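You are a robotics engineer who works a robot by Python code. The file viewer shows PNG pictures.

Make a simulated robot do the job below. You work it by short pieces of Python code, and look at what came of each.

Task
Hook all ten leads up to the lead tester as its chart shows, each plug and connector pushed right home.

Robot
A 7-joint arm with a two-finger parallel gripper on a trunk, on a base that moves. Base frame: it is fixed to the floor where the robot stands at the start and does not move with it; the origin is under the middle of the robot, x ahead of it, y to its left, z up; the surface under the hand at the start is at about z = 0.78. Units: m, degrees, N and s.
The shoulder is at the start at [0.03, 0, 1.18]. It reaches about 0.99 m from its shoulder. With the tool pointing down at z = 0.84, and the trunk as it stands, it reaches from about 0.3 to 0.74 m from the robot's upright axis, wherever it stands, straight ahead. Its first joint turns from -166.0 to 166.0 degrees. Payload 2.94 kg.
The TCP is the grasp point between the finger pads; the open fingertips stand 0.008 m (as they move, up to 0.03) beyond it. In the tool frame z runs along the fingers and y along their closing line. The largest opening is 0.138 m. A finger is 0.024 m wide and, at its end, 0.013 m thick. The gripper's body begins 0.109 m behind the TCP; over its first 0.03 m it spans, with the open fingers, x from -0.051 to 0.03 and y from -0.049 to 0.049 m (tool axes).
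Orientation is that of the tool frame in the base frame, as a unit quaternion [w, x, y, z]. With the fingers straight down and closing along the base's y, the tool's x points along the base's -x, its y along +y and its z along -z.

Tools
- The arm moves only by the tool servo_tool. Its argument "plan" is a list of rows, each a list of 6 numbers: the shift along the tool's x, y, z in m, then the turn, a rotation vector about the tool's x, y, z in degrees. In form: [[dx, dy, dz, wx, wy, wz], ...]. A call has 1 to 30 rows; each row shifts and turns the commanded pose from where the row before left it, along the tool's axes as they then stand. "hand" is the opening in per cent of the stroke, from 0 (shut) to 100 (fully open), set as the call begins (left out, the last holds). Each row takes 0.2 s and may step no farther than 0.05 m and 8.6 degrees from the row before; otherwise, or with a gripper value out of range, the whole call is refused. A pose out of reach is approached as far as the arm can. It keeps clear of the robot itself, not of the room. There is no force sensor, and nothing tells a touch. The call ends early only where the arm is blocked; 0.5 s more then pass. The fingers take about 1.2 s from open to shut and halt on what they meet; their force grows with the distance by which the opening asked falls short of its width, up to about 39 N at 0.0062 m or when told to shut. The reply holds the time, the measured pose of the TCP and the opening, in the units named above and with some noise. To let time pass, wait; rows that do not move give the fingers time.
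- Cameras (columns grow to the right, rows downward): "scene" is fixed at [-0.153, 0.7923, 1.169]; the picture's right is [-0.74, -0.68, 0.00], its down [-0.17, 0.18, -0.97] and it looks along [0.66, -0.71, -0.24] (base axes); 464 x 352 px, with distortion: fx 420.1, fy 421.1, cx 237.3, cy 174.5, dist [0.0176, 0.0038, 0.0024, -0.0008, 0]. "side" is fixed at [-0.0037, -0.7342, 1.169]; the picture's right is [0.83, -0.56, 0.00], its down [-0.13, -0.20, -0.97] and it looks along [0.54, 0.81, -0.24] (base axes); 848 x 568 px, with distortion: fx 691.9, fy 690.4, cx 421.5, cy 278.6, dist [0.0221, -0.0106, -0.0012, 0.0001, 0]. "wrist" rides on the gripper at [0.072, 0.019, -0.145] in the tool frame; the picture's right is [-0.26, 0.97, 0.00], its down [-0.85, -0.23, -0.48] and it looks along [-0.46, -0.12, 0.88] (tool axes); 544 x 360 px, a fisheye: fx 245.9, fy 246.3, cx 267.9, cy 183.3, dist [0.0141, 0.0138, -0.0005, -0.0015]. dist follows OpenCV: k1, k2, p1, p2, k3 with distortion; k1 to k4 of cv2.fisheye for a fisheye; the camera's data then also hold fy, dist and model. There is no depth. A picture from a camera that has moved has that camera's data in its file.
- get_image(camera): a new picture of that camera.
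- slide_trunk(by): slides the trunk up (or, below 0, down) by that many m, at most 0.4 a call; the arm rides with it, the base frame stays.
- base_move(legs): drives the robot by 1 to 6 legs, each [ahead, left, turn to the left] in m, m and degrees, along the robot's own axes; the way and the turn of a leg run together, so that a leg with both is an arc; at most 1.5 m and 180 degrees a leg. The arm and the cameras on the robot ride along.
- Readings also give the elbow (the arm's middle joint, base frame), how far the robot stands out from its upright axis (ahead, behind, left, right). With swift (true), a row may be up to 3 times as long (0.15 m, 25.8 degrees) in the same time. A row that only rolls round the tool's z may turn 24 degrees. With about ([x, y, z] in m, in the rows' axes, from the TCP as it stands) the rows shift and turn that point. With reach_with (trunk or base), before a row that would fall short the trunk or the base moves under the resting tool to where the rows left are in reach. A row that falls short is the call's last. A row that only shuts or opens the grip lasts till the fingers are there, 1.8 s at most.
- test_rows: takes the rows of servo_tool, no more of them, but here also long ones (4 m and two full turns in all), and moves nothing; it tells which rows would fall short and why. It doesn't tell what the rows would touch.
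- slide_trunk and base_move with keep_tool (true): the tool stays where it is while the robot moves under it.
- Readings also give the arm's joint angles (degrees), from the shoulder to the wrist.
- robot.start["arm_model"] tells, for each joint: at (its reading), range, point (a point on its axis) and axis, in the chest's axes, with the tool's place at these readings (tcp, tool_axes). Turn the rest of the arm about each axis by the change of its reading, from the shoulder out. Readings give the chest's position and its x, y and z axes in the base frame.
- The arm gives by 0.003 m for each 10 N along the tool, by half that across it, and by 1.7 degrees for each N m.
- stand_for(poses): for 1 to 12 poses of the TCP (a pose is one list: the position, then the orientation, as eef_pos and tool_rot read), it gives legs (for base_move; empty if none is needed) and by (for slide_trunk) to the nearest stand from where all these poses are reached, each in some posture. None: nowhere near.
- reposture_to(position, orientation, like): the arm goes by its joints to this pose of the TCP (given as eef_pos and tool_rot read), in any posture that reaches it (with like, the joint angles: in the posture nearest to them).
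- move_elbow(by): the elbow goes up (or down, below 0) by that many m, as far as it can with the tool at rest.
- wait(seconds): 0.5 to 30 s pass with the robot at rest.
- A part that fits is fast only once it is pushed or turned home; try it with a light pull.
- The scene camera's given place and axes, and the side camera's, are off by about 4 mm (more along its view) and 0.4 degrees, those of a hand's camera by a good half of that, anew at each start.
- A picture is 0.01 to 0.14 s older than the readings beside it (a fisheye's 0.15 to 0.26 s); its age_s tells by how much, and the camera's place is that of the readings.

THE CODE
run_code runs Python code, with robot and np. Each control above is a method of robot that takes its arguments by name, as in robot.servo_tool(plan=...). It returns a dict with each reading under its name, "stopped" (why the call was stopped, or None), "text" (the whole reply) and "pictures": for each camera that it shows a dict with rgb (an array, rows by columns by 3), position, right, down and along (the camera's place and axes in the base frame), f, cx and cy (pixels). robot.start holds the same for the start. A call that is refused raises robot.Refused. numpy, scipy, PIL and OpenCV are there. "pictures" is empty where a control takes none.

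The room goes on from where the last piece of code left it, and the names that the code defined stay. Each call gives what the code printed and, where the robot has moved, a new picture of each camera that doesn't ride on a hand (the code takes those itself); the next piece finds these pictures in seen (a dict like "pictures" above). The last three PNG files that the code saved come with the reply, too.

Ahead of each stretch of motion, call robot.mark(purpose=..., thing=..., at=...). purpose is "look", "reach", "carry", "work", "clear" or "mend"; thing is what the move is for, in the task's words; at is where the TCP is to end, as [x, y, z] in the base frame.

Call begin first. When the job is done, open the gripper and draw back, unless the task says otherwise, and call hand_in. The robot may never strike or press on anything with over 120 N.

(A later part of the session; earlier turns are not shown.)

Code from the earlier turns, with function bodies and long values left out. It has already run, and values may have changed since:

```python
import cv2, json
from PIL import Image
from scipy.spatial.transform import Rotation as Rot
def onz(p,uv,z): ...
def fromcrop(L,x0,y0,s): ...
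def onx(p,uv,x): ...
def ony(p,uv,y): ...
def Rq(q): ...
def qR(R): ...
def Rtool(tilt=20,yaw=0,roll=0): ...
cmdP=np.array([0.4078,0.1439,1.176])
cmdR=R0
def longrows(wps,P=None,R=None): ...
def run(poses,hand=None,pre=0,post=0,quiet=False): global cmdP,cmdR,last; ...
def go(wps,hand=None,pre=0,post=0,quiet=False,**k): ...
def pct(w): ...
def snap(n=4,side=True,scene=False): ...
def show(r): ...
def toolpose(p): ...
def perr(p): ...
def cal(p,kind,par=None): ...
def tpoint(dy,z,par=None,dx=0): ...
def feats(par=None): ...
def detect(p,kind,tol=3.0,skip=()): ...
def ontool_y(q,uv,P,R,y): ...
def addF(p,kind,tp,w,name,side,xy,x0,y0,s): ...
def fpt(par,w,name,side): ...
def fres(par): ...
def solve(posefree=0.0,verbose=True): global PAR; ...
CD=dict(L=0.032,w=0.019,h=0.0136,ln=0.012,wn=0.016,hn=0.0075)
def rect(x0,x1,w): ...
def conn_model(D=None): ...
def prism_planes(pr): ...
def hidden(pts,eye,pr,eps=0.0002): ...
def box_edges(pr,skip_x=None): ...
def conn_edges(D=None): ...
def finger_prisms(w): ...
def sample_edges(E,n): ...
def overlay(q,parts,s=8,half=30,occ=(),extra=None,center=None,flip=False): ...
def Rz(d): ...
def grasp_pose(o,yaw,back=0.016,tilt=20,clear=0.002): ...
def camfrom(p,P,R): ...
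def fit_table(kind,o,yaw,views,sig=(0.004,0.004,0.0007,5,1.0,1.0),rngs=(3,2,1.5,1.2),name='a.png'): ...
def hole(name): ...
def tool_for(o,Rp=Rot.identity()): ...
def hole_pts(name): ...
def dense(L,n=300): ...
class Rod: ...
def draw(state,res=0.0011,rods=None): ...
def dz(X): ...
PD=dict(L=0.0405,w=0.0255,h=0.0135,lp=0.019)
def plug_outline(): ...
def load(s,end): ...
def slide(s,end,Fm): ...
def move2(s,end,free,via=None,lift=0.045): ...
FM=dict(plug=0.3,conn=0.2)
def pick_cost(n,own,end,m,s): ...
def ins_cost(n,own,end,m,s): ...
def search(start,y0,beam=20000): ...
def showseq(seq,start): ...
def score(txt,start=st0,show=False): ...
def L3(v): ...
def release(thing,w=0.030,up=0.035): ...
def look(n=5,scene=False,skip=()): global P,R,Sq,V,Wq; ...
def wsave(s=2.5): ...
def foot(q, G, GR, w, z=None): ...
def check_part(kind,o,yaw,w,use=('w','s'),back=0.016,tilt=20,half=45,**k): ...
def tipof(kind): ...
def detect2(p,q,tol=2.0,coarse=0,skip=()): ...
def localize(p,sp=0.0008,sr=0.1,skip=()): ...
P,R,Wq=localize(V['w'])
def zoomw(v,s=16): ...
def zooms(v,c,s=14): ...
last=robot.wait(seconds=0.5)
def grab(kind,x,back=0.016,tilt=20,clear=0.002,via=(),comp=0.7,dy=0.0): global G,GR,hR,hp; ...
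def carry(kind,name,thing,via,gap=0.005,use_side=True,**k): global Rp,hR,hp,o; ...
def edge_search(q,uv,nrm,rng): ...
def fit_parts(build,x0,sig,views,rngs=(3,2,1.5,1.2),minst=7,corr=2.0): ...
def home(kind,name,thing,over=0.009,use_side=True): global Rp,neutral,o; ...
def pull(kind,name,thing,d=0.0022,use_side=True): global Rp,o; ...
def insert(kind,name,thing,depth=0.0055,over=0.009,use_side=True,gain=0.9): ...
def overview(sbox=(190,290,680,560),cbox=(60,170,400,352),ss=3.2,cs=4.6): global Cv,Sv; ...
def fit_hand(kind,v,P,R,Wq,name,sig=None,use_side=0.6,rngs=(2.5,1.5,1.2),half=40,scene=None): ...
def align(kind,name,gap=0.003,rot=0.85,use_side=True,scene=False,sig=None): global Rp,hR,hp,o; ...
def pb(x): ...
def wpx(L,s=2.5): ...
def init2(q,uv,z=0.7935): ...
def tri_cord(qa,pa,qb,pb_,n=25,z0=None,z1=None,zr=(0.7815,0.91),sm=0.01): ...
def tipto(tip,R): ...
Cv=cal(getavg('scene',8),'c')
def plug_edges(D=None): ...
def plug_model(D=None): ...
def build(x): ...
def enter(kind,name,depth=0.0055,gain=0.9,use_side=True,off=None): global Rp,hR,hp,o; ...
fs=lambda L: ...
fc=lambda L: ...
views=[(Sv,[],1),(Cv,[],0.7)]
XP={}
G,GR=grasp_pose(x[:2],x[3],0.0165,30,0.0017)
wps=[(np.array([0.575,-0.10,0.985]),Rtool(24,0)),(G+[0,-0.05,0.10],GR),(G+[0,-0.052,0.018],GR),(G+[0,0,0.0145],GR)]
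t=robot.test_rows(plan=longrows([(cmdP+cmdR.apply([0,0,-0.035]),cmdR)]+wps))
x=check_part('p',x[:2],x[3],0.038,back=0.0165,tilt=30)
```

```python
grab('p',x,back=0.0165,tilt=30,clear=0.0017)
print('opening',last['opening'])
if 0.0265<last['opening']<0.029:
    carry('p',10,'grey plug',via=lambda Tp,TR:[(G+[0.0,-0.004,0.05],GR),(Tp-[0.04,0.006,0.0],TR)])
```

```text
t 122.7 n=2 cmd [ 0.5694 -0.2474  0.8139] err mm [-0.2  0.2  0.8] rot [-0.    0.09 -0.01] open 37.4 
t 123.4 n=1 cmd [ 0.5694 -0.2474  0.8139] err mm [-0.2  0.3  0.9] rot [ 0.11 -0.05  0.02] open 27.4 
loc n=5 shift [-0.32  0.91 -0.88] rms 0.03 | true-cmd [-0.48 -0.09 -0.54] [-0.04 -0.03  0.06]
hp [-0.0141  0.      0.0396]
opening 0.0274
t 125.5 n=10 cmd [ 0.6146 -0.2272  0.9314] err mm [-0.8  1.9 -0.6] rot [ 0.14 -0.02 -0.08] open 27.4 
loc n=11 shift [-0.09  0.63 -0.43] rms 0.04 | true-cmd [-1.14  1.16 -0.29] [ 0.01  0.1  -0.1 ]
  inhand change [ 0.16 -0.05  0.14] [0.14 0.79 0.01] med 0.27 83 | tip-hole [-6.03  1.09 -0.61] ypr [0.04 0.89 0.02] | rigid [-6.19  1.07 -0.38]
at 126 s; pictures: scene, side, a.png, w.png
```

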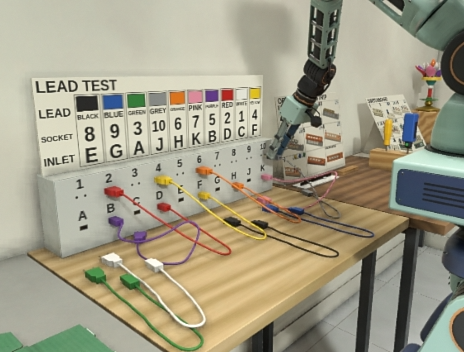

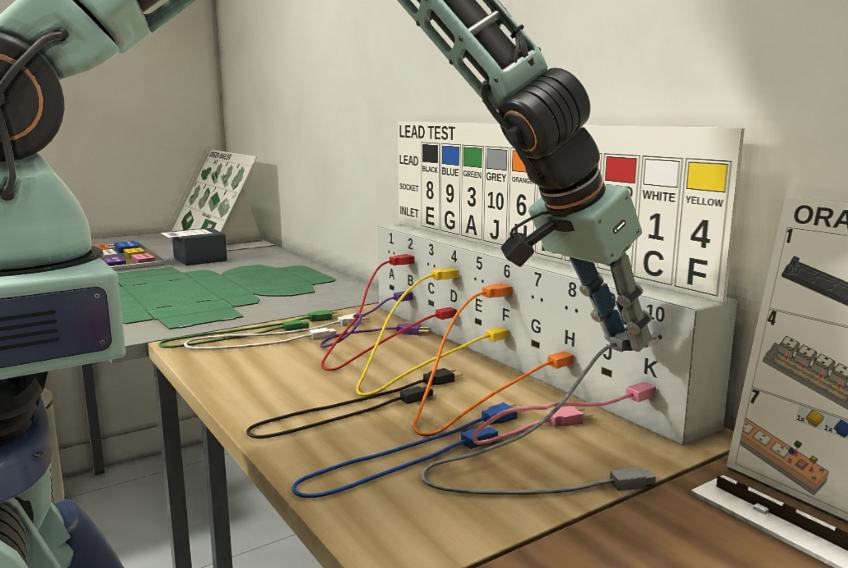

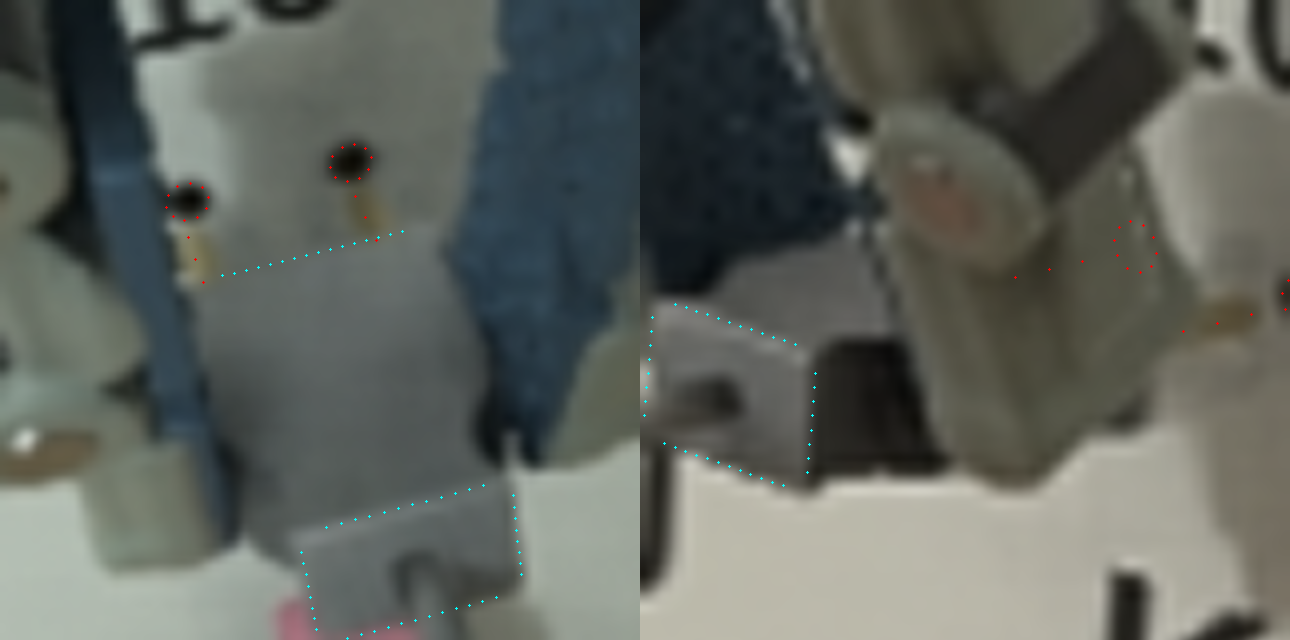

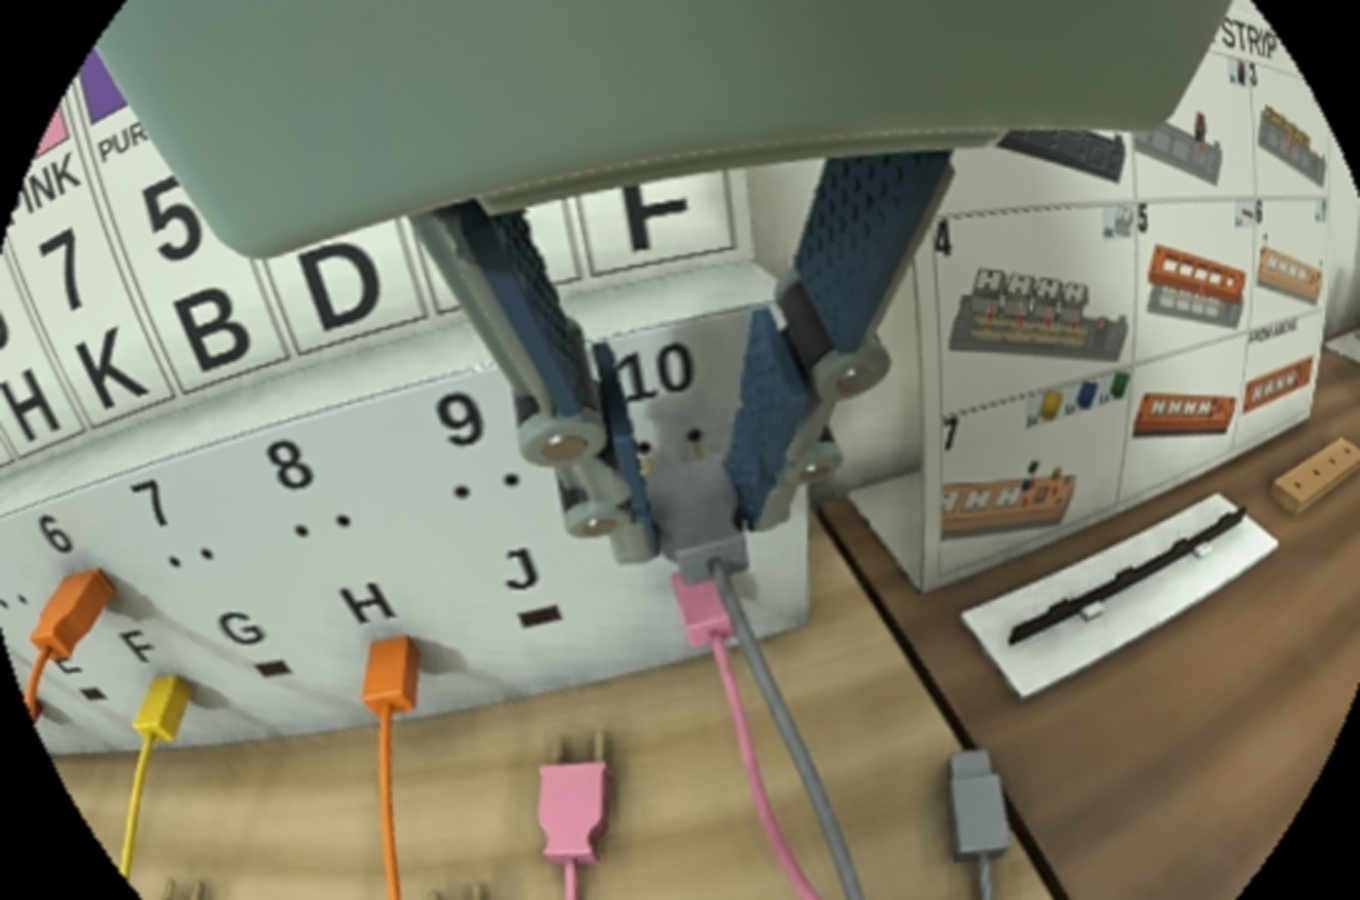

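```python
overview(sbox=(400,370,760,568),cbox=(230,150,400,250),ss=4.3,cs=8)
o_,yw=init2(Wq,wpx([(975,783),(982,850)]),z=0.792); print(o_,yw)
xg=fit_table('c',o_,yw,[(Sv,[],1),(Wq,[],1)])
print(onz(Wq,wpx([(820,515),(900,650),(1050,895)]),0.78))
```

```text
[ 0.5575 -0.3067] -23.101392256695146
part [ 0.5602 -0.3078  0.7858] yaw,pitch,roll [-20.8  -0.    0.9] med 0.26 296
[[ 0.747  -0.3182  0.78  ]
 [ 0.638  -0.3146  0.78  ]
 [ 0.5047 -0.3151  0.78  ]]
at 126 s; pictures: b.png, c.png, a.png
```

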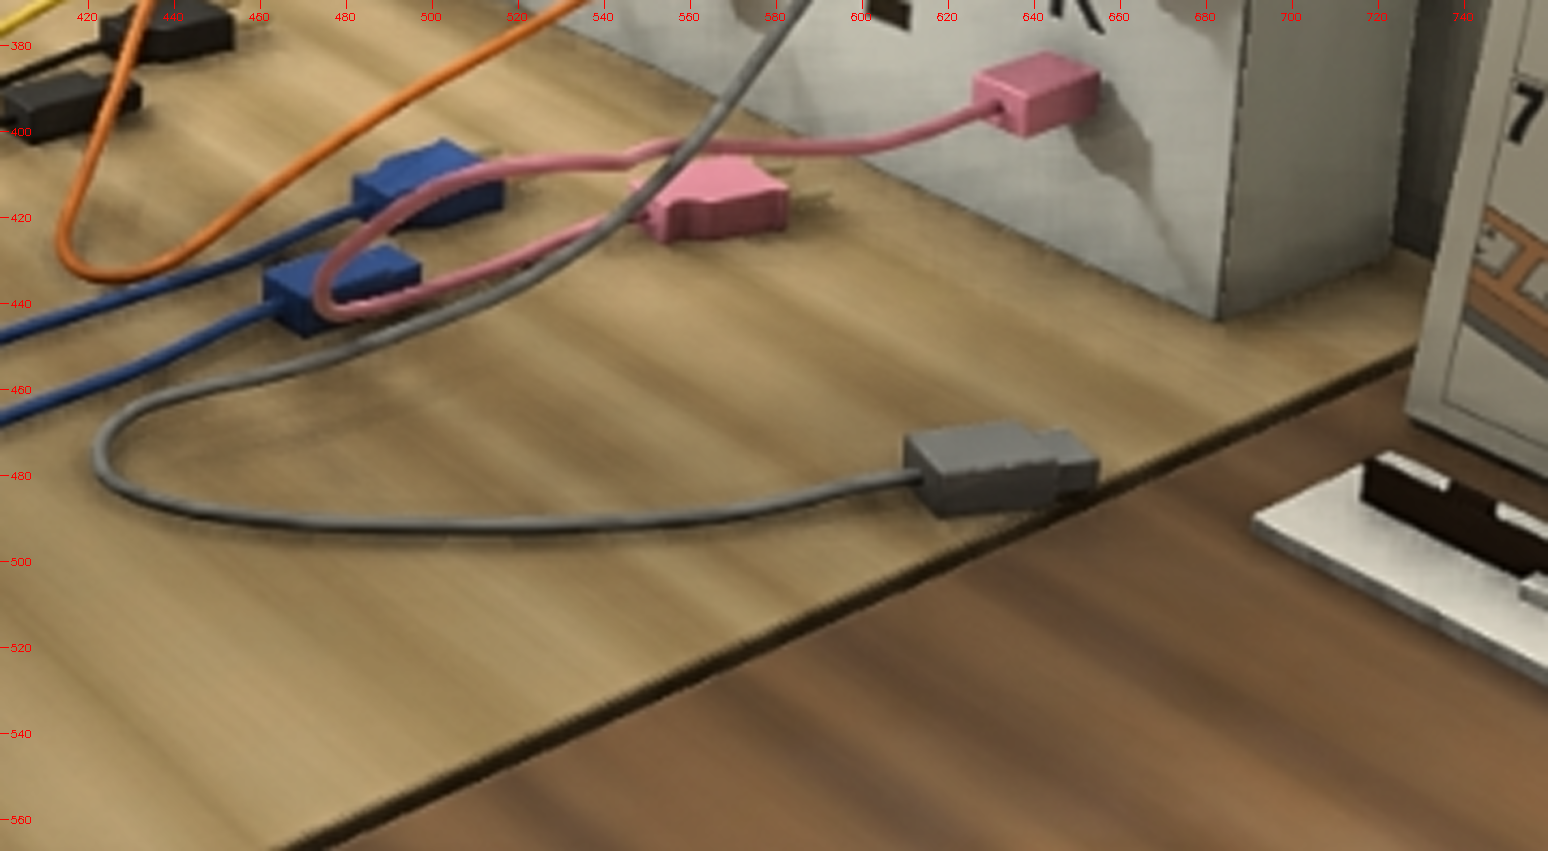

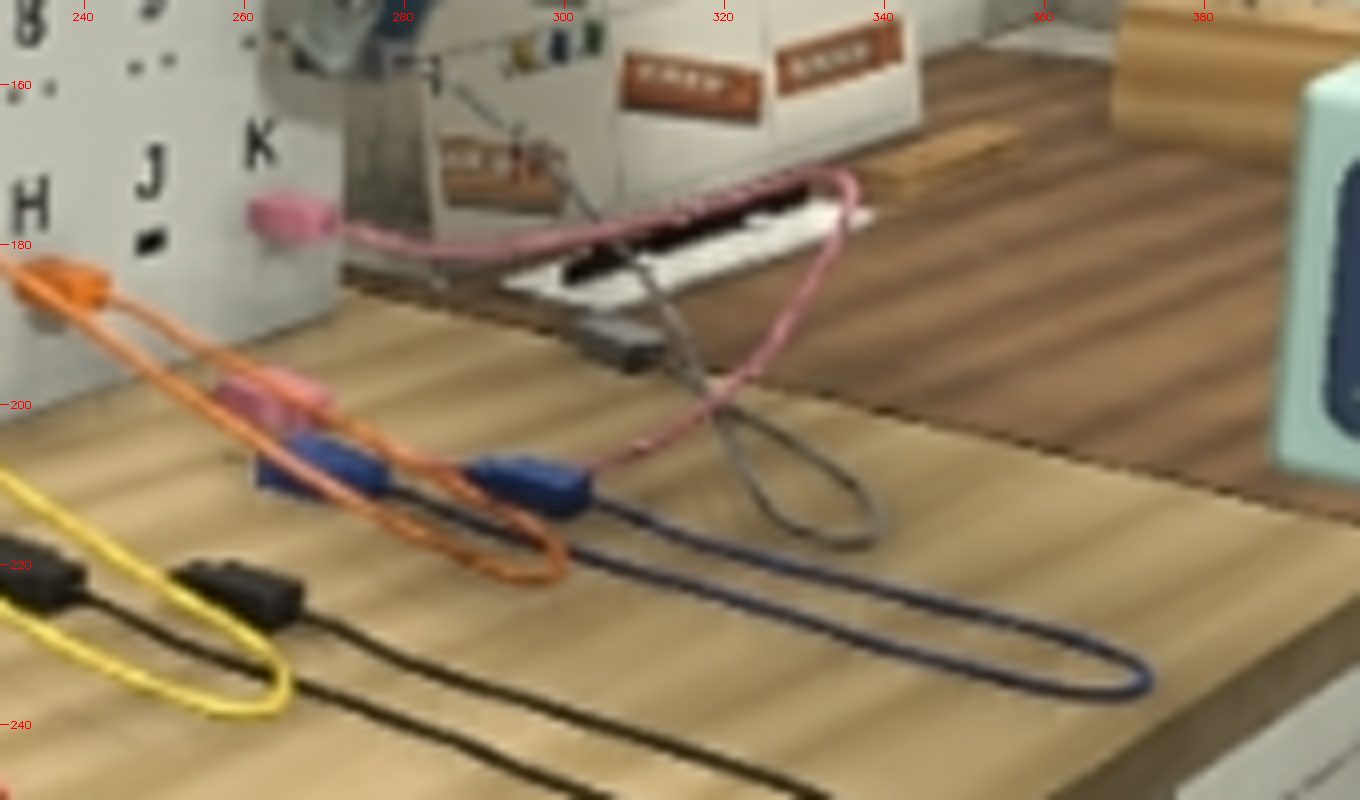

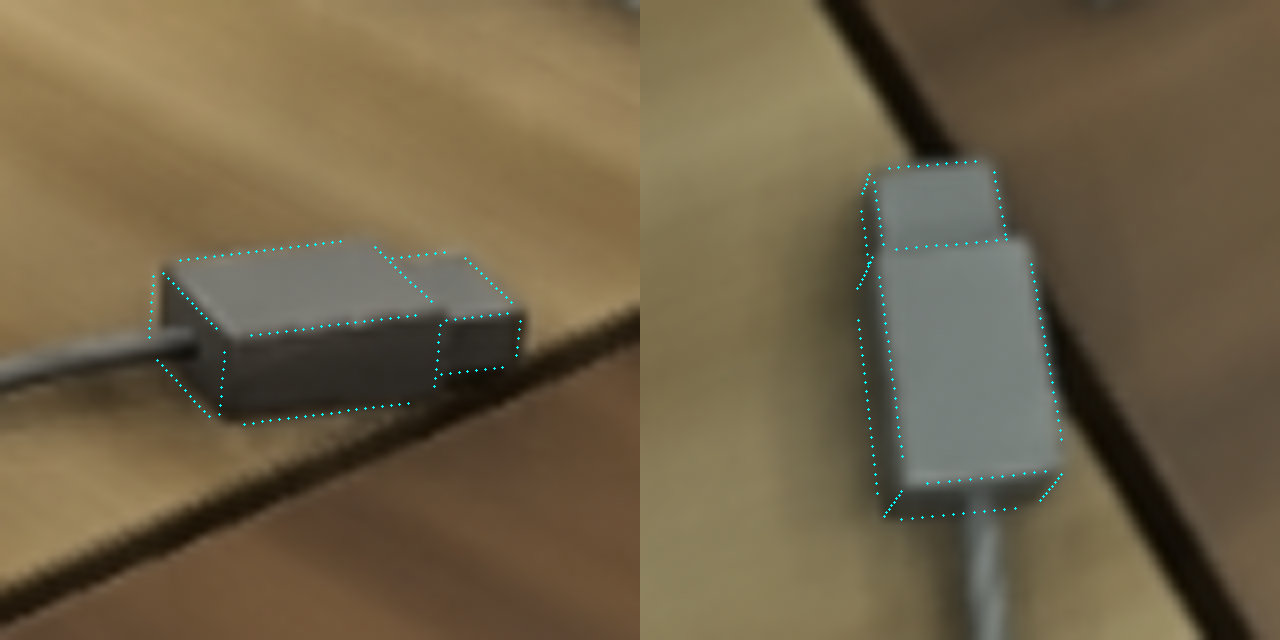

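```python
ok=insert('p',10,'grey plug',depth=0.005,over=0.0095); print(ok)
```

```text
t 127.3 n=8 cmd [ 0.6256 -0.2281  0.932 ] err mm [-0.9  0.6  0. ] rot [0.3 0.2 0.2] open 27.4 
loc n=10 shift [-1.24 -0.69  0.23] rms 0.19 | true-cmd [-1.51  0.64 -0.75] [0.3  0.12 0.16]
  inhand change [-0.05 -0.01  0.06] [ 0.    0.13 -0.  ] med 0.23 92 | tip-hole [ 4.56  0.05 -0.54] ypr [0.3  1.04 0.31] | rigid [ 4.61  0.05 -0.54]
t 129.0 n=8 cmd [ 0.6479 -0.2281  0.932 ] err mm [-8.4  0.9 -1.5] rot [0.66 0.82 0.18] open 27.4 
loc n=9 shift [-0.2  -0.29 -0.49] rms 0.05 | true-cmd [-8.88  0.58 -0.2 ] [0.57 0.81 0.17]
  inhand change [-0.16 -0.04  0.01] [ 0.09  0.22 -0.  ] med 0.21 75 | tip-hole [19.06  0.13 -0.7 ] ypr [0.41 1.82 0.59] | rigid [19.23  0.13 -0.6 ]
pressed: gap -0.07
t 130.3 n=6 cmd [ 0.6368 -0.2281  0.932 ] err mm [ 1.1 -0.1 -0.2] rot [ 0.44 -0.13  0.12] open 27.4 
loc n=9 shift [-0.54 -0.47 -0.45] rms 0.04 | true-cmd [ 1.96  0.68 -0.85] [0.42 0.04 0.16]
  inhand change [-0.13 -0.03  0.01] [ 0.05  0.2  -0.  ] med 0.20 75 | tip-hole [19.23  0.15 -0.65] ypr [0.36 1.04 0.43] | rigid [19.36  0.15 -0.56]
pulled: gap -0.23 moved back 0.24
True
at 130 s; pictures: scene, side, a.png, w.png
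```

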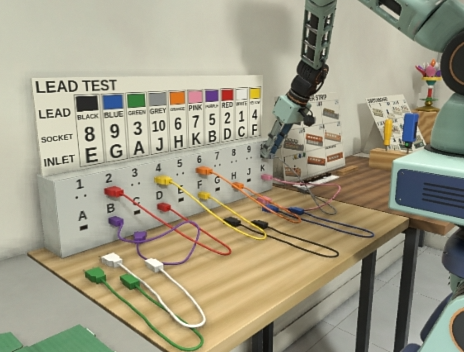

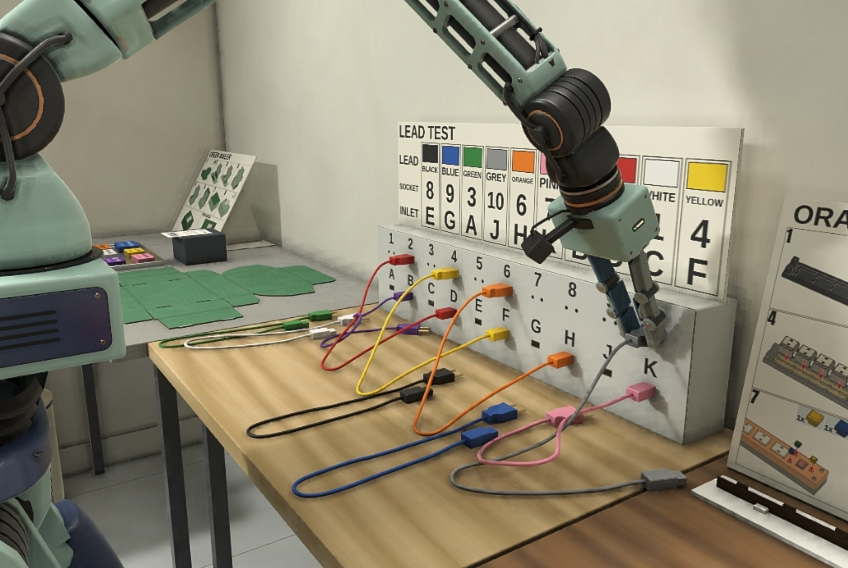

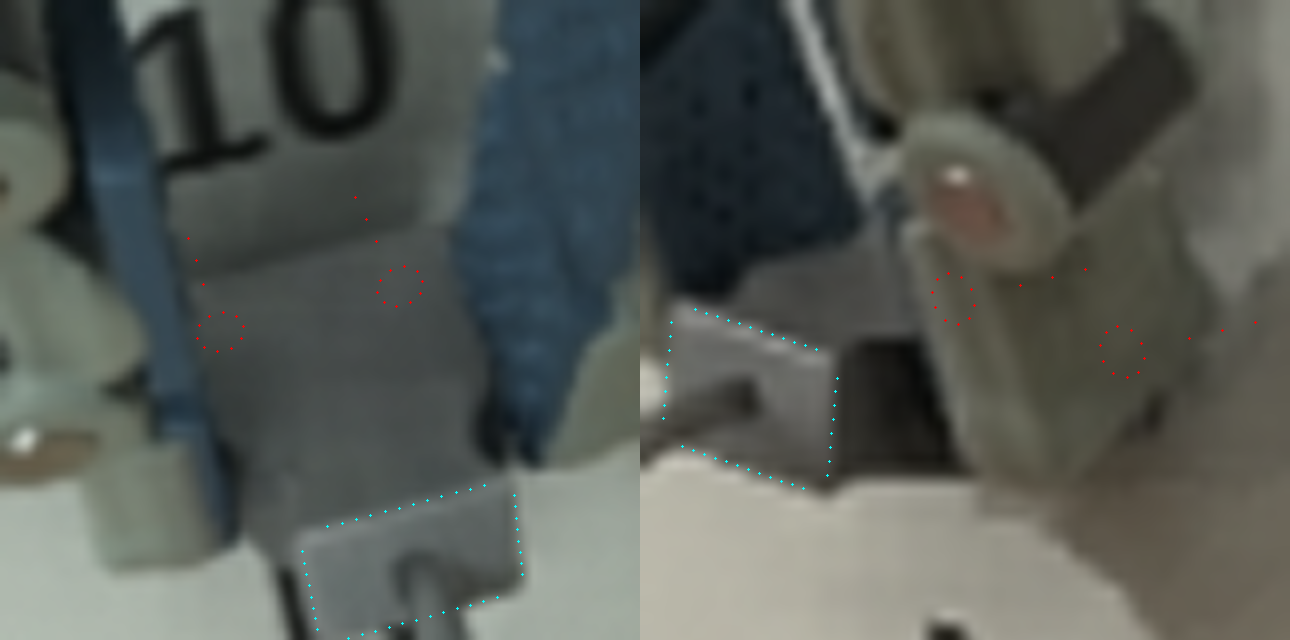

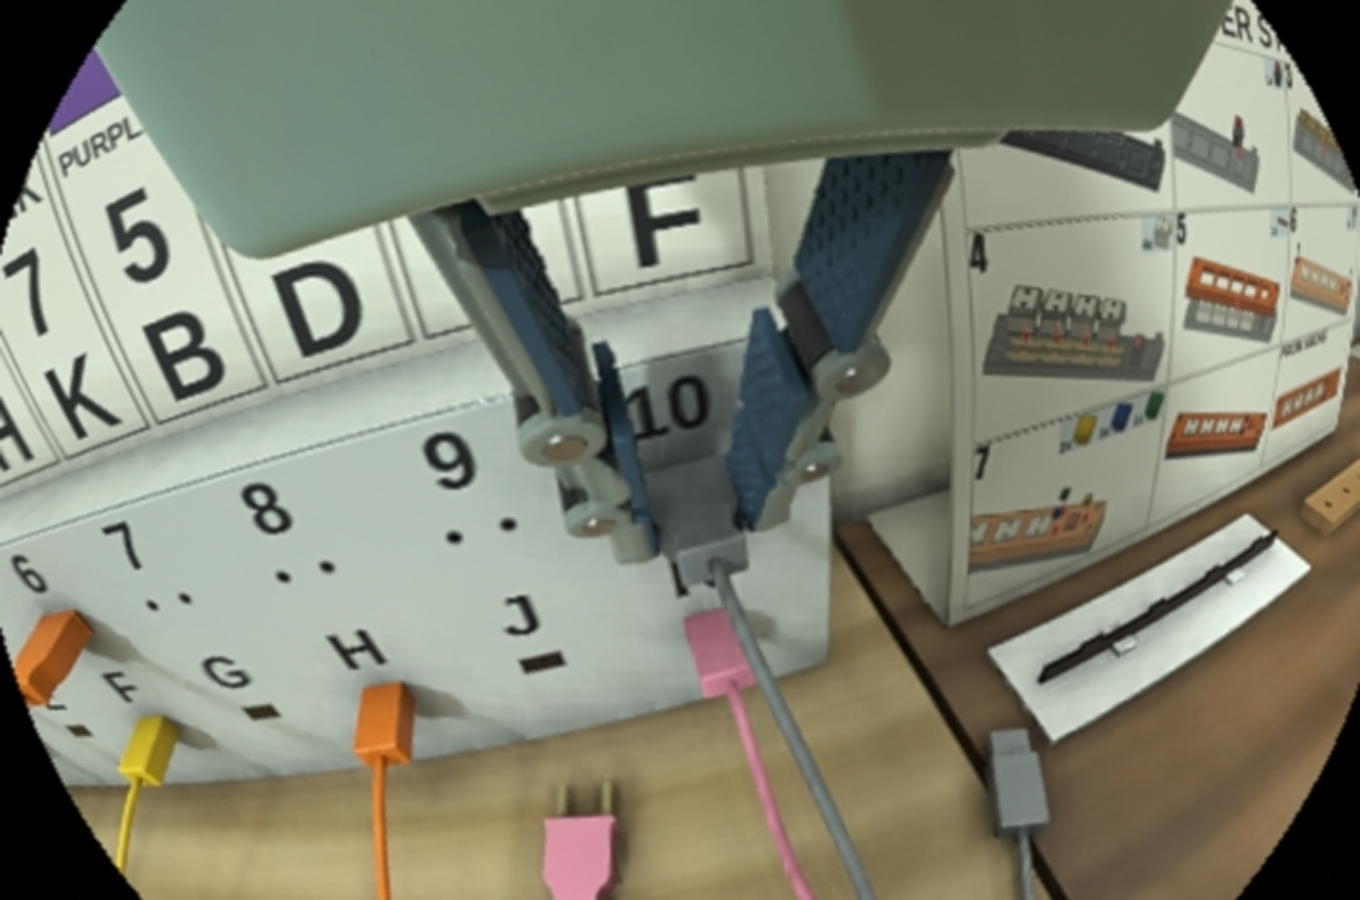

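```python
look(scene=True)
overview(sbox=(400,320,760,540),cbox=(230,140,380,240),ss=4.2,cs=9)
o_,yw=init2(Wq,wpx([(1017,758),(1023,824)]),z=0.792); print(o_,yw)
xg=fit_table('c',o_,yw,[(Sv,[],1),(Wq,[],1)],sig=(0.004,0.004,0.002,5,3,3))
print(CD,PD)
```

```text
loc n=9 shift [-0.55 -0.47 -0.45] rms 0.04 | true-cmd [ 1.96  0.68 -0.85] [0.42 0.04 0.16]
[ 0.5849 -0.3282] -26.39177182213036
part [ 0.5871 -0.3281  0.7858] yaw,pitch,roll [-22.6  -0.4   0.3] med 0.16 283
{'L': 0.031, 'w': 0.0194, 'h': 0.013, 'ln': 0.0128, 'wn': 0.016, 'hn': 0.008} {'L': 0.0404, 'w': 0.0257, 'h': 0.0132, 'lp': 0.019, 'wr': 0.0186, 'wf': 0.028}
at 130 s; pictures: b.png, c.png, a.png
```

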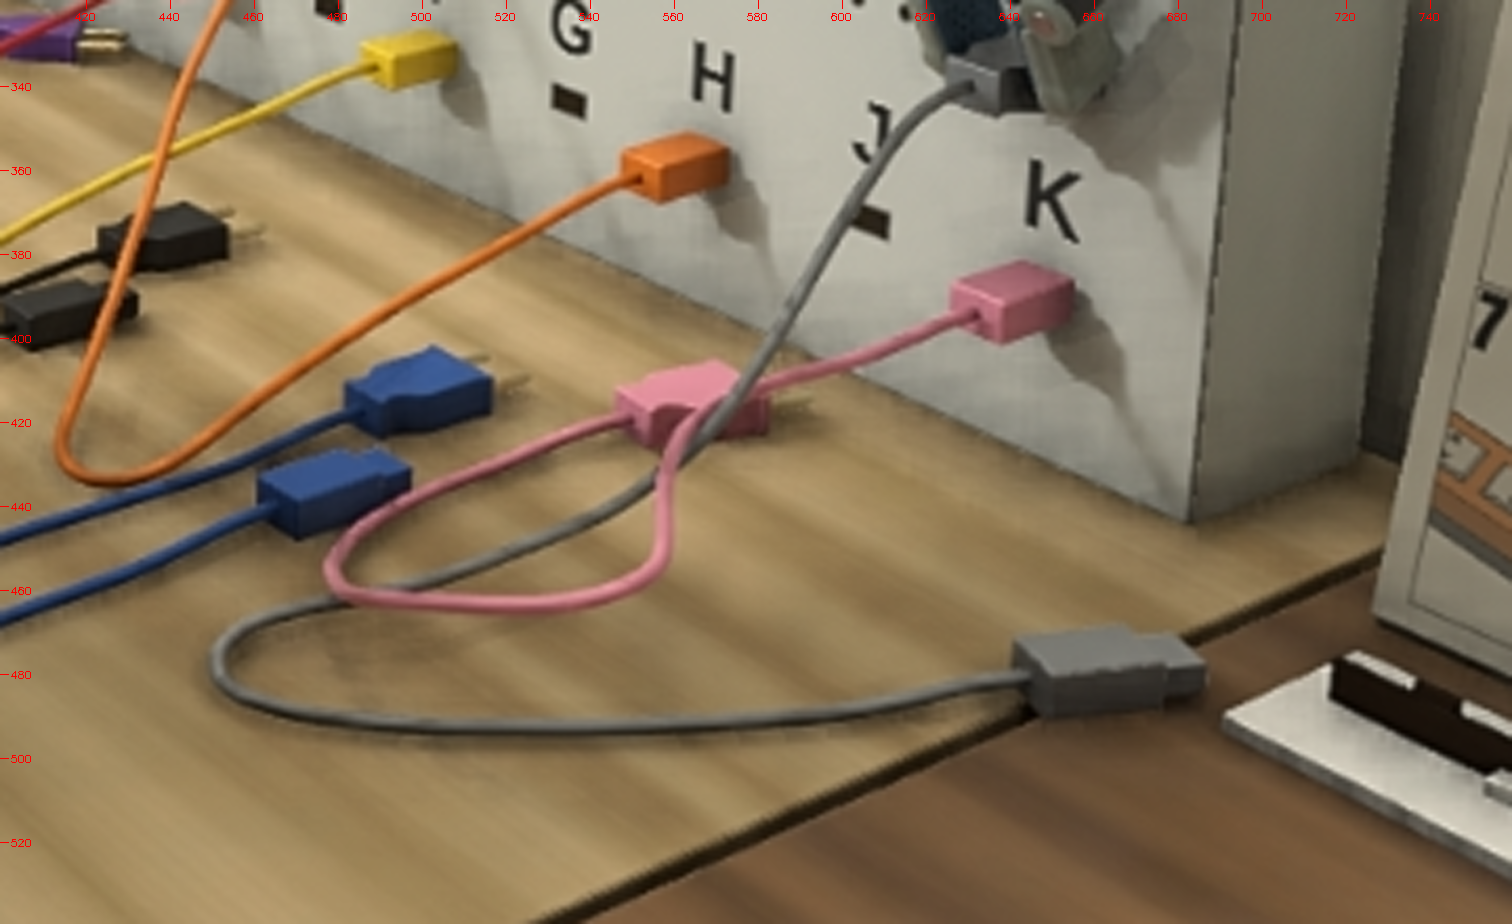

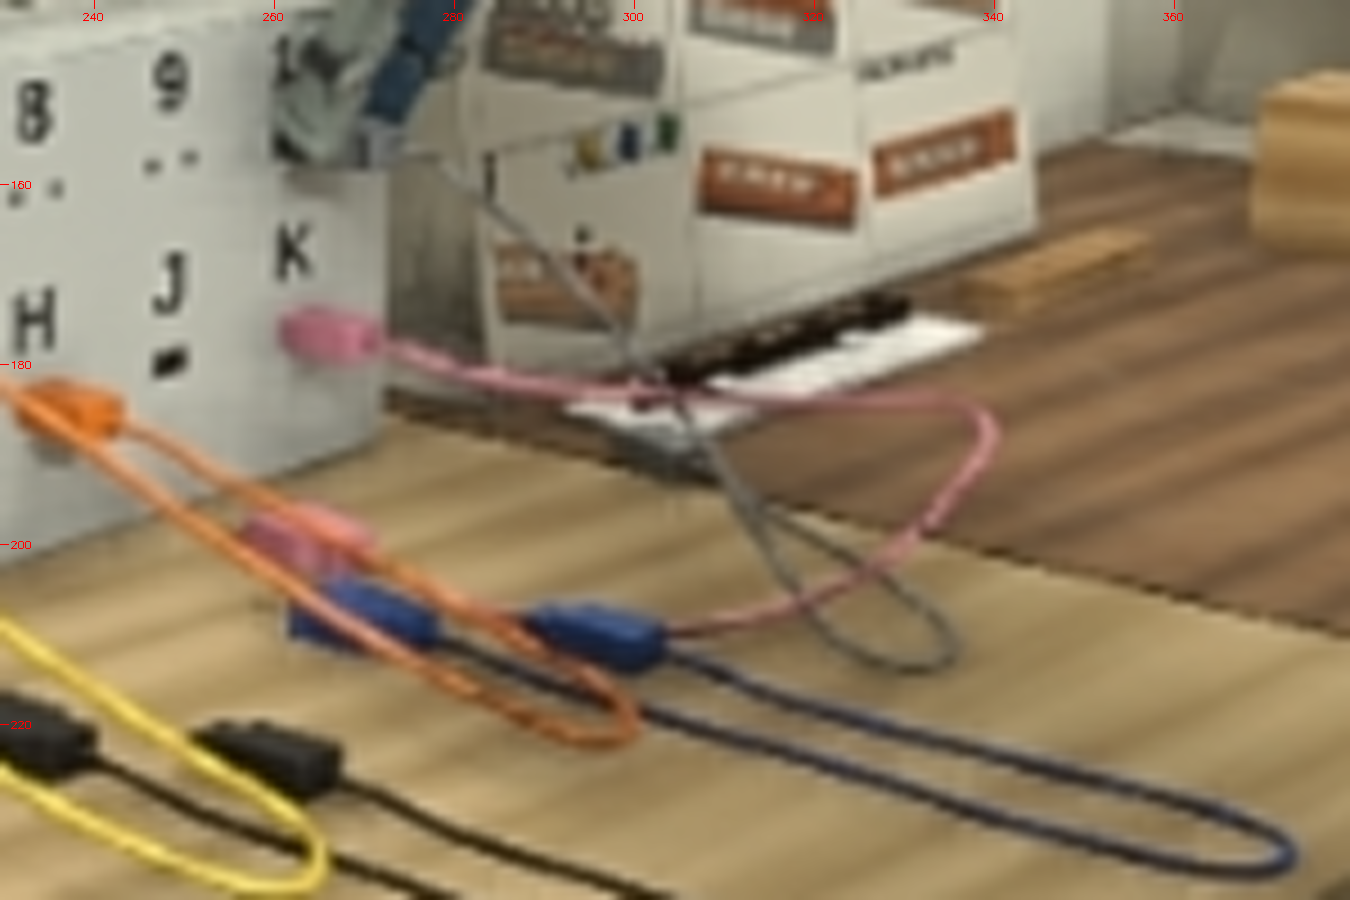

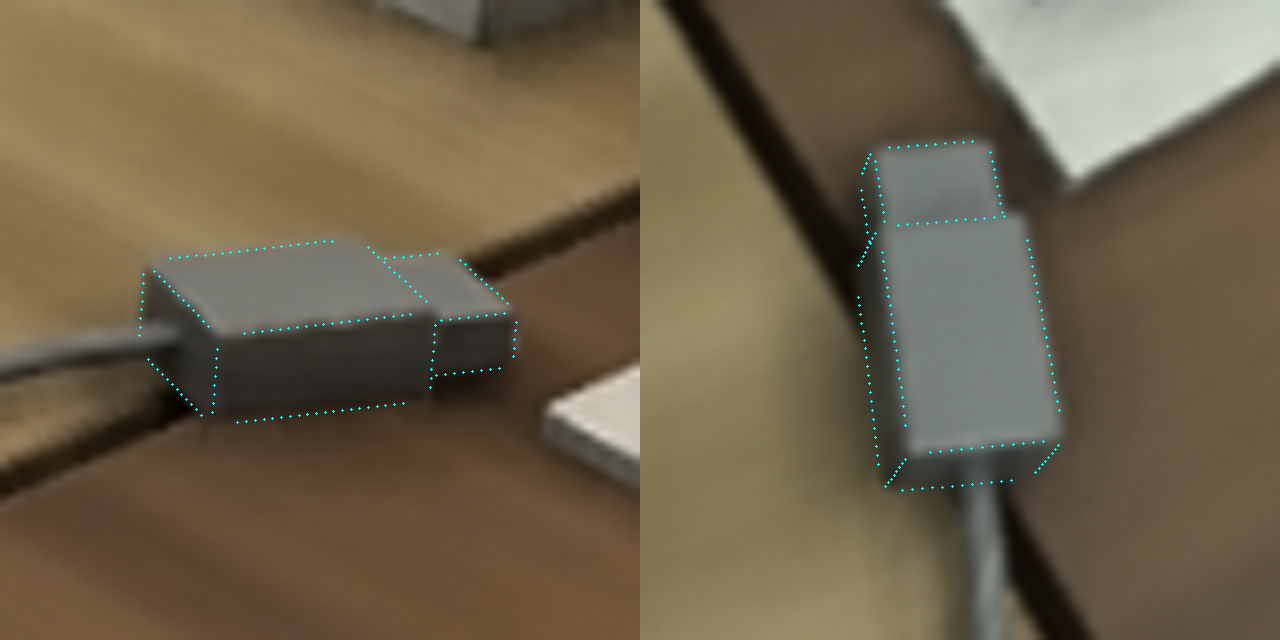

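```python
fs=lambda L:fromcrop(L,400,320,4.2); fc=lambda L:fromcrop(L,230,140,9)
cG=tri_cord(Sv,fs([(968,88),(925,108),(885,155),(840,225),(795,305),(750,380),(700,440),(650,485),(580,522),(490,558),(400,587),(310,606),(245,628),(217,660),(230,690),(290,712),(400,723),(550,727),(700,722),(850,710),(950,688),(1028,678)]),
  Cv,fc([(405,155),(450,175),(510,222),(570,275),(625,335),(675,400),(720,470),(760,535),(800,600),(840,645),(890,666),(935,664),(952,640),(930,605),(880,572),(810,530),(750,495),(700,470)]),n=30,z0=0.9035,z1=0.786)
cK=tri_cord(Sv,fs([(975,317),(910,340),(840,366),(770,387),(715,405),(680,435),(665,480),(663,540),(645,577),(590,597),(500,603),(410,600),(350,594),(332,572),(345,540),(390,505),(460,477),(550,445),(630,419)]),
  Cv,fc([(380,347),(440,365),(520,383),(620,392),(740,398),(860,402),(950,402),(985,420),(985,450),(950,500),(900,550),(830,590),(750,617),(670,634),(560,630),(450,595),(370,555)]),n=30,z0=0.8335,z1=0.786)
print(np.round(np.hstack([cG,cK]),3))
print('plate corner',onz(Sv,fs([(1226,716)]),0.783),onz(Wq,wpx([(1052,740),(990,652)]),0.783))
G,GR=grasp_pose(xg[:2],xg[3]); print(G)
Image.fromarray(overlay(Wq,[(xg[:3],Rot.from_euler('ZYX',xg[3:6],degrees=True),conn_edges(),conn_model())],8,45,[],foot(Wq,G,GR,0.028),flip=True)).save('a.png')
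```

```text
[[ 0.629 -0.228  0.904  0.637 -0.229  0.834]
 [ 0.607 -0.227  0.899  0.623 -0.228  0.833]
 [ 0.589 -0.231  0.889  0.609 -0.227  0.832]
 [ 0.572 -0.235  0.879  0.593 -0.227  0.831]
 [ 0.558 -0.238  0.867  0.578 -0.227  0.831]
 [ 0.544 -0.241  0.856  0.563 -0.228  0.832]
 [ 0.532 -0.241  0.844  0.547 -0.229  0.833]
 [ 0.518 -0.241  0.833  0.53  -0.232  0.835]
 [ 0.506 -0.237  0.823  0.511 -0.24   0.836]
 [ 0.492 -0.232  0.815  0.493 -0.252  0.835]
 [ 0.48  -0.224  0.808  0.478 -0.266  0.834]
 [ 0.467 -0.215  0.801  0.463 -0.281  0.835]
 [ 0.454 -0.207  0.796  0.446 -0.292  0.835]
 [ 0.441 -0.198  0.791  0.435 -0.291  0.835]
 [ 0.427 -0.189  0.787  0.428 -0.286  0.833]
 [ 0.412 -0.184  0.784  0.423 -0.277  0.83 ]
 [ 0.392 -0.199  0.783  0.419 -0.268  0.827]
 [ 0.396 -0.217  0.782  0.417 -0.257  0.823]
 [ 0.406 -0.23   0.782  0.418 -0.241  0.815]
 [ 0.417 -0.241  0.782  0.422 -0.221  0.805]
 [ 0.429 -0.25   0.782  0.433 -0.193  0.795]
 [ 0.442 -0.259  0.782  0.46  -0.163  0.785]
 [ 0.455 -0.267  0.782  0.481 -0.15   0.782]
 [ 0.469 -0.275  0.782  0.497 -0.146  0.782]
 [ 0.483 -0.283  0.782  0.512 -0.145  0.782]
 [ 0.496 -0.291  0.782  0.526 -0.145  0.782]
 [ 0.511 -0.298  0.783  0.54  -0.146  0.783]
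 [ 0.526 -0.304  0.784  0.553 -0.148  0.784]
 [ 0.543 -0.309  0.785  0.566 -0.15   0.786]
 [ 0.558 -0.316  0.786  0.579 -0.152  0.787]]
plate corner [[ 0.5886 -0.3515  0.783 ]] [[ 0.5878 -0.3516  0.783 ]
 [ 0.6416 -0.3521  0.783 ]]
[ 0.563 -0.318  0.814]
at 130 s; pictures: a.png
```

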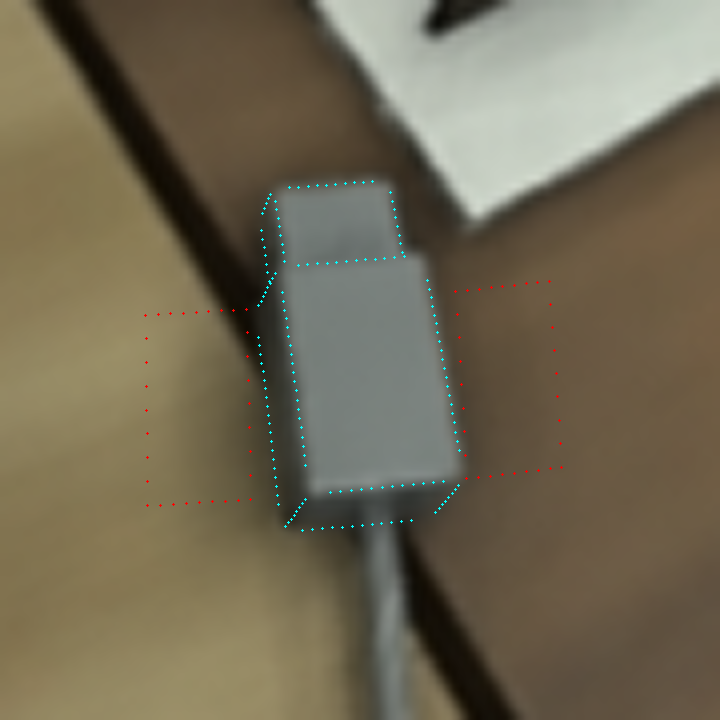

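```python
release('grey plug',w=0.036)
robot.mark(purpose='reach',thing='grey connector',at=L3(G))
go([(G+[0.012,0.008,0.125],Rtool(23,-16)),(G+[0,0,0.06],GR),(G+[0,0,0.025],GR)],hand=pct(0.028),post=3)
look(); x=check_part('c',xg[:2],xg[3],0.028); wsave()
```

```text
t 132.0 n=4 cmd [ 0.6193 -0.2281  0.9623] err mm [ 0.9 -1.5 -0.2] rot [0.   0.09 0.  ] open 35.5 
t 134.1 n=10 cmd [ 0.563 -0.318  0.839] err mm [ 0.4 -1.1  0.5] rot [ 0.08 -0.09  0.18] open 27.7 
loc n=3 shift [-0.78 -0.03 -1.04] rms 0.05 | true-cmd [-0.06 -0.94  0.76] [ 0.03 -0.01  0.29]
part [ 0.5869 -0.3279  0.7859] yaw,pitch,roll [-21.8  -0.1   1.1] med 0.25 244
at 134 s; pictures: scene, side, a.png, w.png
```

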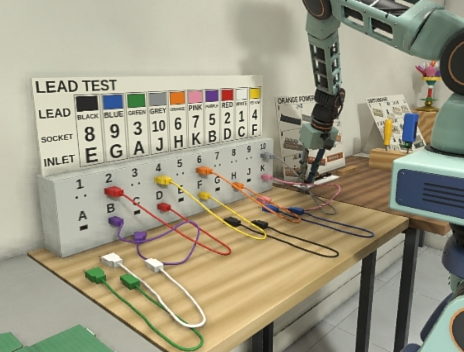

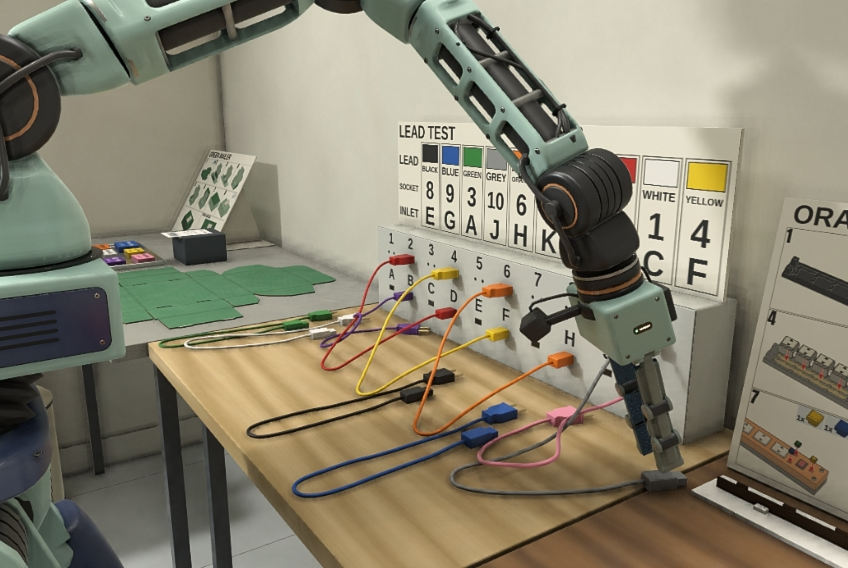

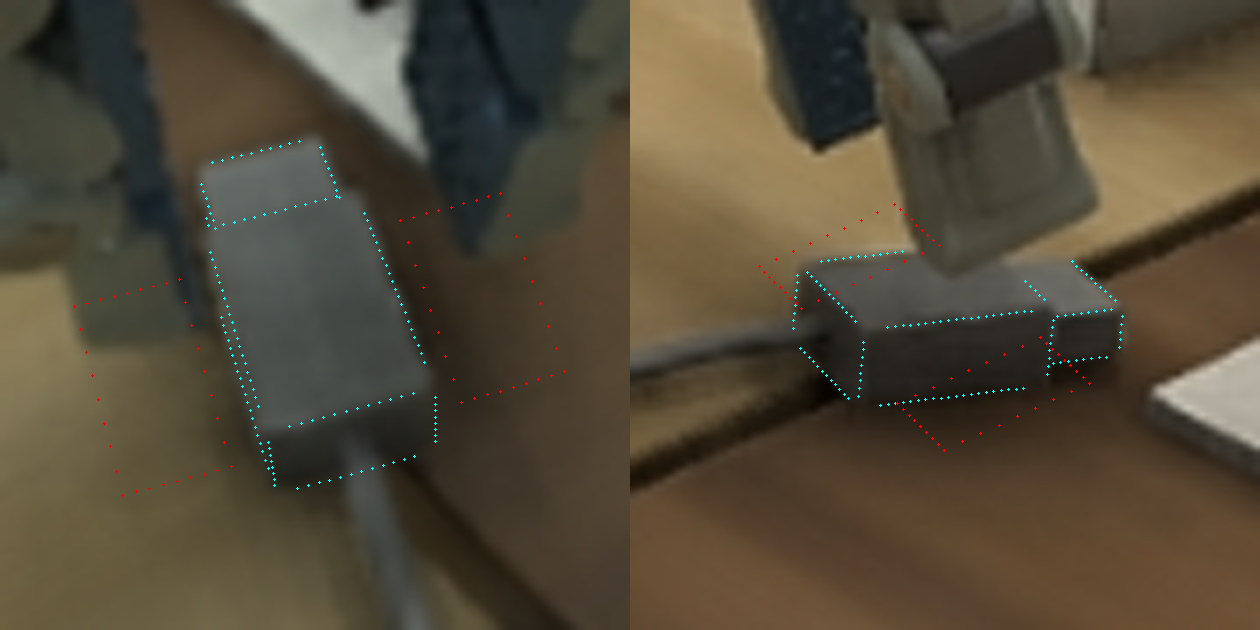

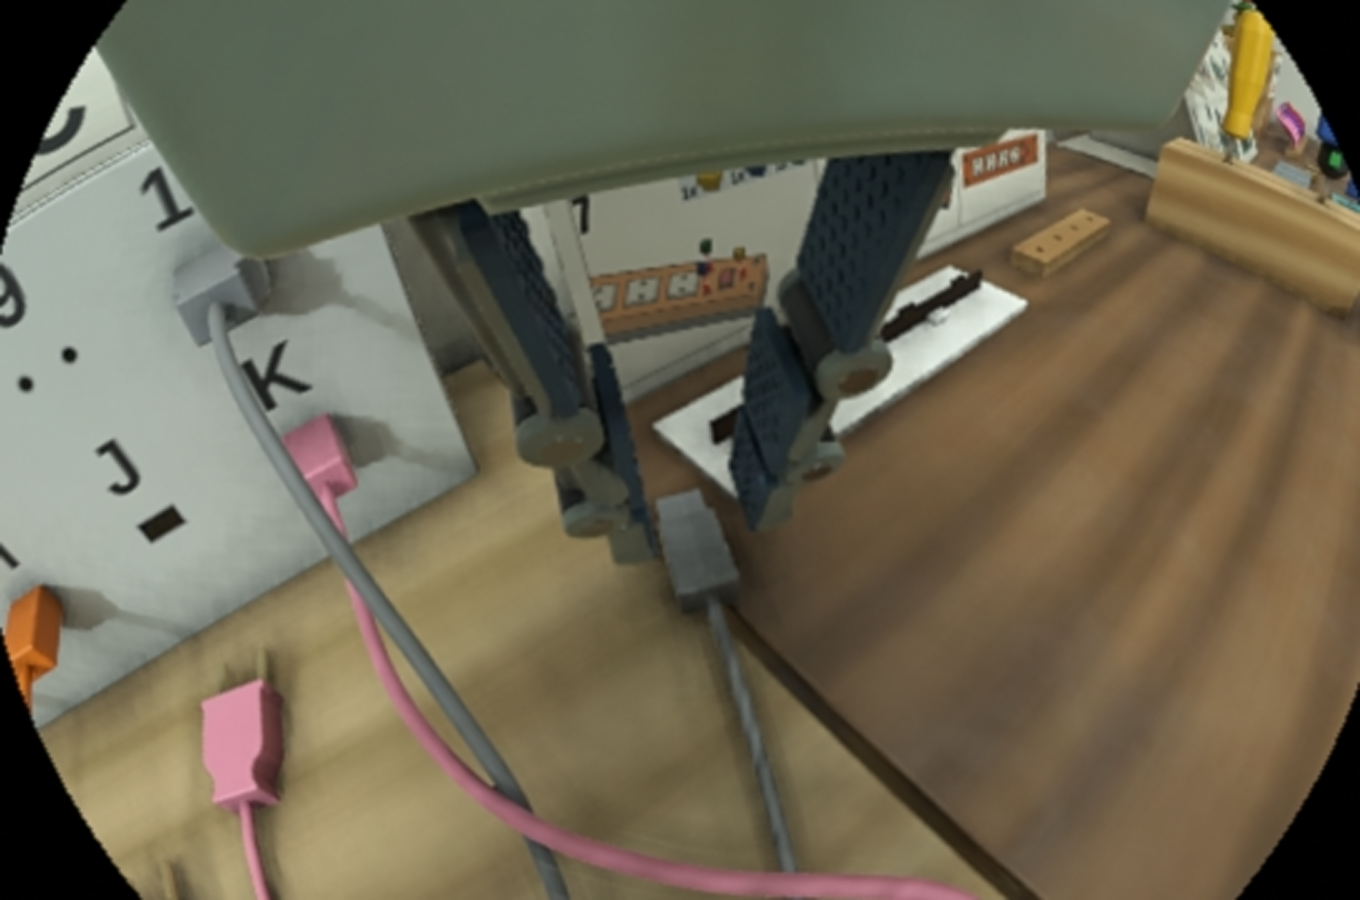

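```python
import copy,time
def drive(s,end,W,yaws,free=False,step=0.008,rec=None):
    p,y=getattr(s,end); W=np.array([p]+list(W)); Y=np.r_[y,np.radians(yaws)]; a=np.r_[0,np.cumsum(np.linalg.norm(np.diff(W,axis=0),axis=1)+1e-6)]
    oth='plug' if end=='conn' else 'conn'
    for t in np.linspace(0,a[-1],max(3,int(a[-1]/step))):
        setattr(s,end,(np.array([np.interp(t,a,W[:,k]) for k in range(3)]),np.interp(t,a,Y))); s.relax(6)
        if free: slide(s,oth,FM[oth])
        if rec is not None: rec.append(s.X.copy())
    s.relax(10)
def plan_view(curves,name='a.png',x0=0.28,x1=0.70,y0=-0.40,y1=0.16,res=0.0005,parts=()):
    im=np.full((int((x1-x0)/res),int((y1-y0)/res),3),235,np.uint8); px=lambda p:(int((y1-p[1])/res),int((x1-p[0])/res))
    for xx in np.arange(0.3,0.7,0.05): cv2.line(im,px((xx,y0)),px((xx,y1)),(215,215,215)); cv2.putText(im,'%.2f'%xx,px((xx,y1)),0,0.45,(0,0,0))
    for yy in np.arange(np.ceil(y0/0.05)*0.05,y1,0.05): cv2.line(im,px((x0,yy)),px((x1,yy)),(215,215,215)); cv2.putText(im,'%.2f'%yy,px((x0+0.003,yy)),0,0.45,(0,0,0))
    cv2.line(im,px((0.6704,y0)),px((0.6704,y1)),(0,0,0),2)
    for o_,yw,k,col in parts:
        L_,w_=(0.031,0.0097) if k=='c' else (0.0404,0.014)
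        cv2.fillPoly(im,[np.array([px(np.r_[o_[:2],0]+Rz(yw).apply([a,b,0])) for a,b in [(0,w_),(0,-w_),(-L_,-w_),(-L_,w_)]])],col)
    segs=[]
    for X,col in curves:
        D=np.stack([np.interp(np.linspace(0,len(X)-1,len(X)*4),np.arange(len(X)),X[:,k]) for k in range(3)],1)
        segs+=[(D[i,2]+D[i+1,2],px(D[i]),px(D[i+1]),col) for i in range(len(D)-1)]
    for z,a,b,col in sorted(segs,key=lambda s:s[0]): cv2.line(im,a,b,col,int(2+(z/2-0.78)*70),cv2.LINE_AA)
    if name: Image.fromarray(im).save(name)
    return im
t0=time.time()
rg=Rod('grey'); print(rg.L,rg.plug,rg.conn); rg.relax(20)
drive(rg,'plug',[[0.56,-0.25,0.836],[0.566,-0.233,0.904],[0.63,-0.227,0.904]],[-3,0,0],free=True)
print(rg.conn,time.time()-t0)
X1=rg.X.copy()
drive(rg,'conn',[[0.558,-0.316,0.7865]],[-22])
plan_view([(cG,(90,90,90)),(cK,(255,130,170)),(X1,(0,160,0)),(rg.X,(0,0,255))]); print(np.round(rg.X,3))
```

```text
0.5084812638760157 (array([ 0.5602, -0.2424,  0.7865]), np.float64(-0.0547397800498798)) (array([ 0.4954, -0.2748,  0.7865]), np.float64(-0.09232933473159911))
(array([ 0.4977, -0.2858,  0.7865]), np.float64(0.42957653776397403)) 0.6176497936248779
[[ 0.63  -0.227  0.904]
 [ 0.61  -0.227  0.896]
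 [ 0.593 -0.227  0.885]
 [ 0.577 -0.225  0.871]
 [ 0.561 -0.223  0.857]
 [ 0.546 -0.22   0.842]
 [ 0.53  -0.217  0.828]
 [ 0.514 -0.212  0.816]
 [ 0.496 -0.207  0.805]
 [ 0.478 -0.201  0.796]
 [ 0.459 -0.193  0.789]
 [ 0.441 -0.185  0.785]
 [ 0.421 -0.178  0.782]
 [ 0.4   -0.18   0.782]
 [ 0.39  -0.197  0.782]
 [ 0.396 -0.216  0.782]
 [ 0.412 -0.23   0.782]
 [ 0.43  -0.242  0.782]
 [ 0.447 -0.254  0.782]
 [ 0.465 -0.266  0.782]
 [ 0.483 -0.277  0.782]
 [ 0.501 -0.288  0.783]
 [ 0.52  -0.298  0.784]
 [ 0.539 -0.307  0.785]
 [ 0.558 -0.316  0.786]]
at 134 s; pictures: a.png
```

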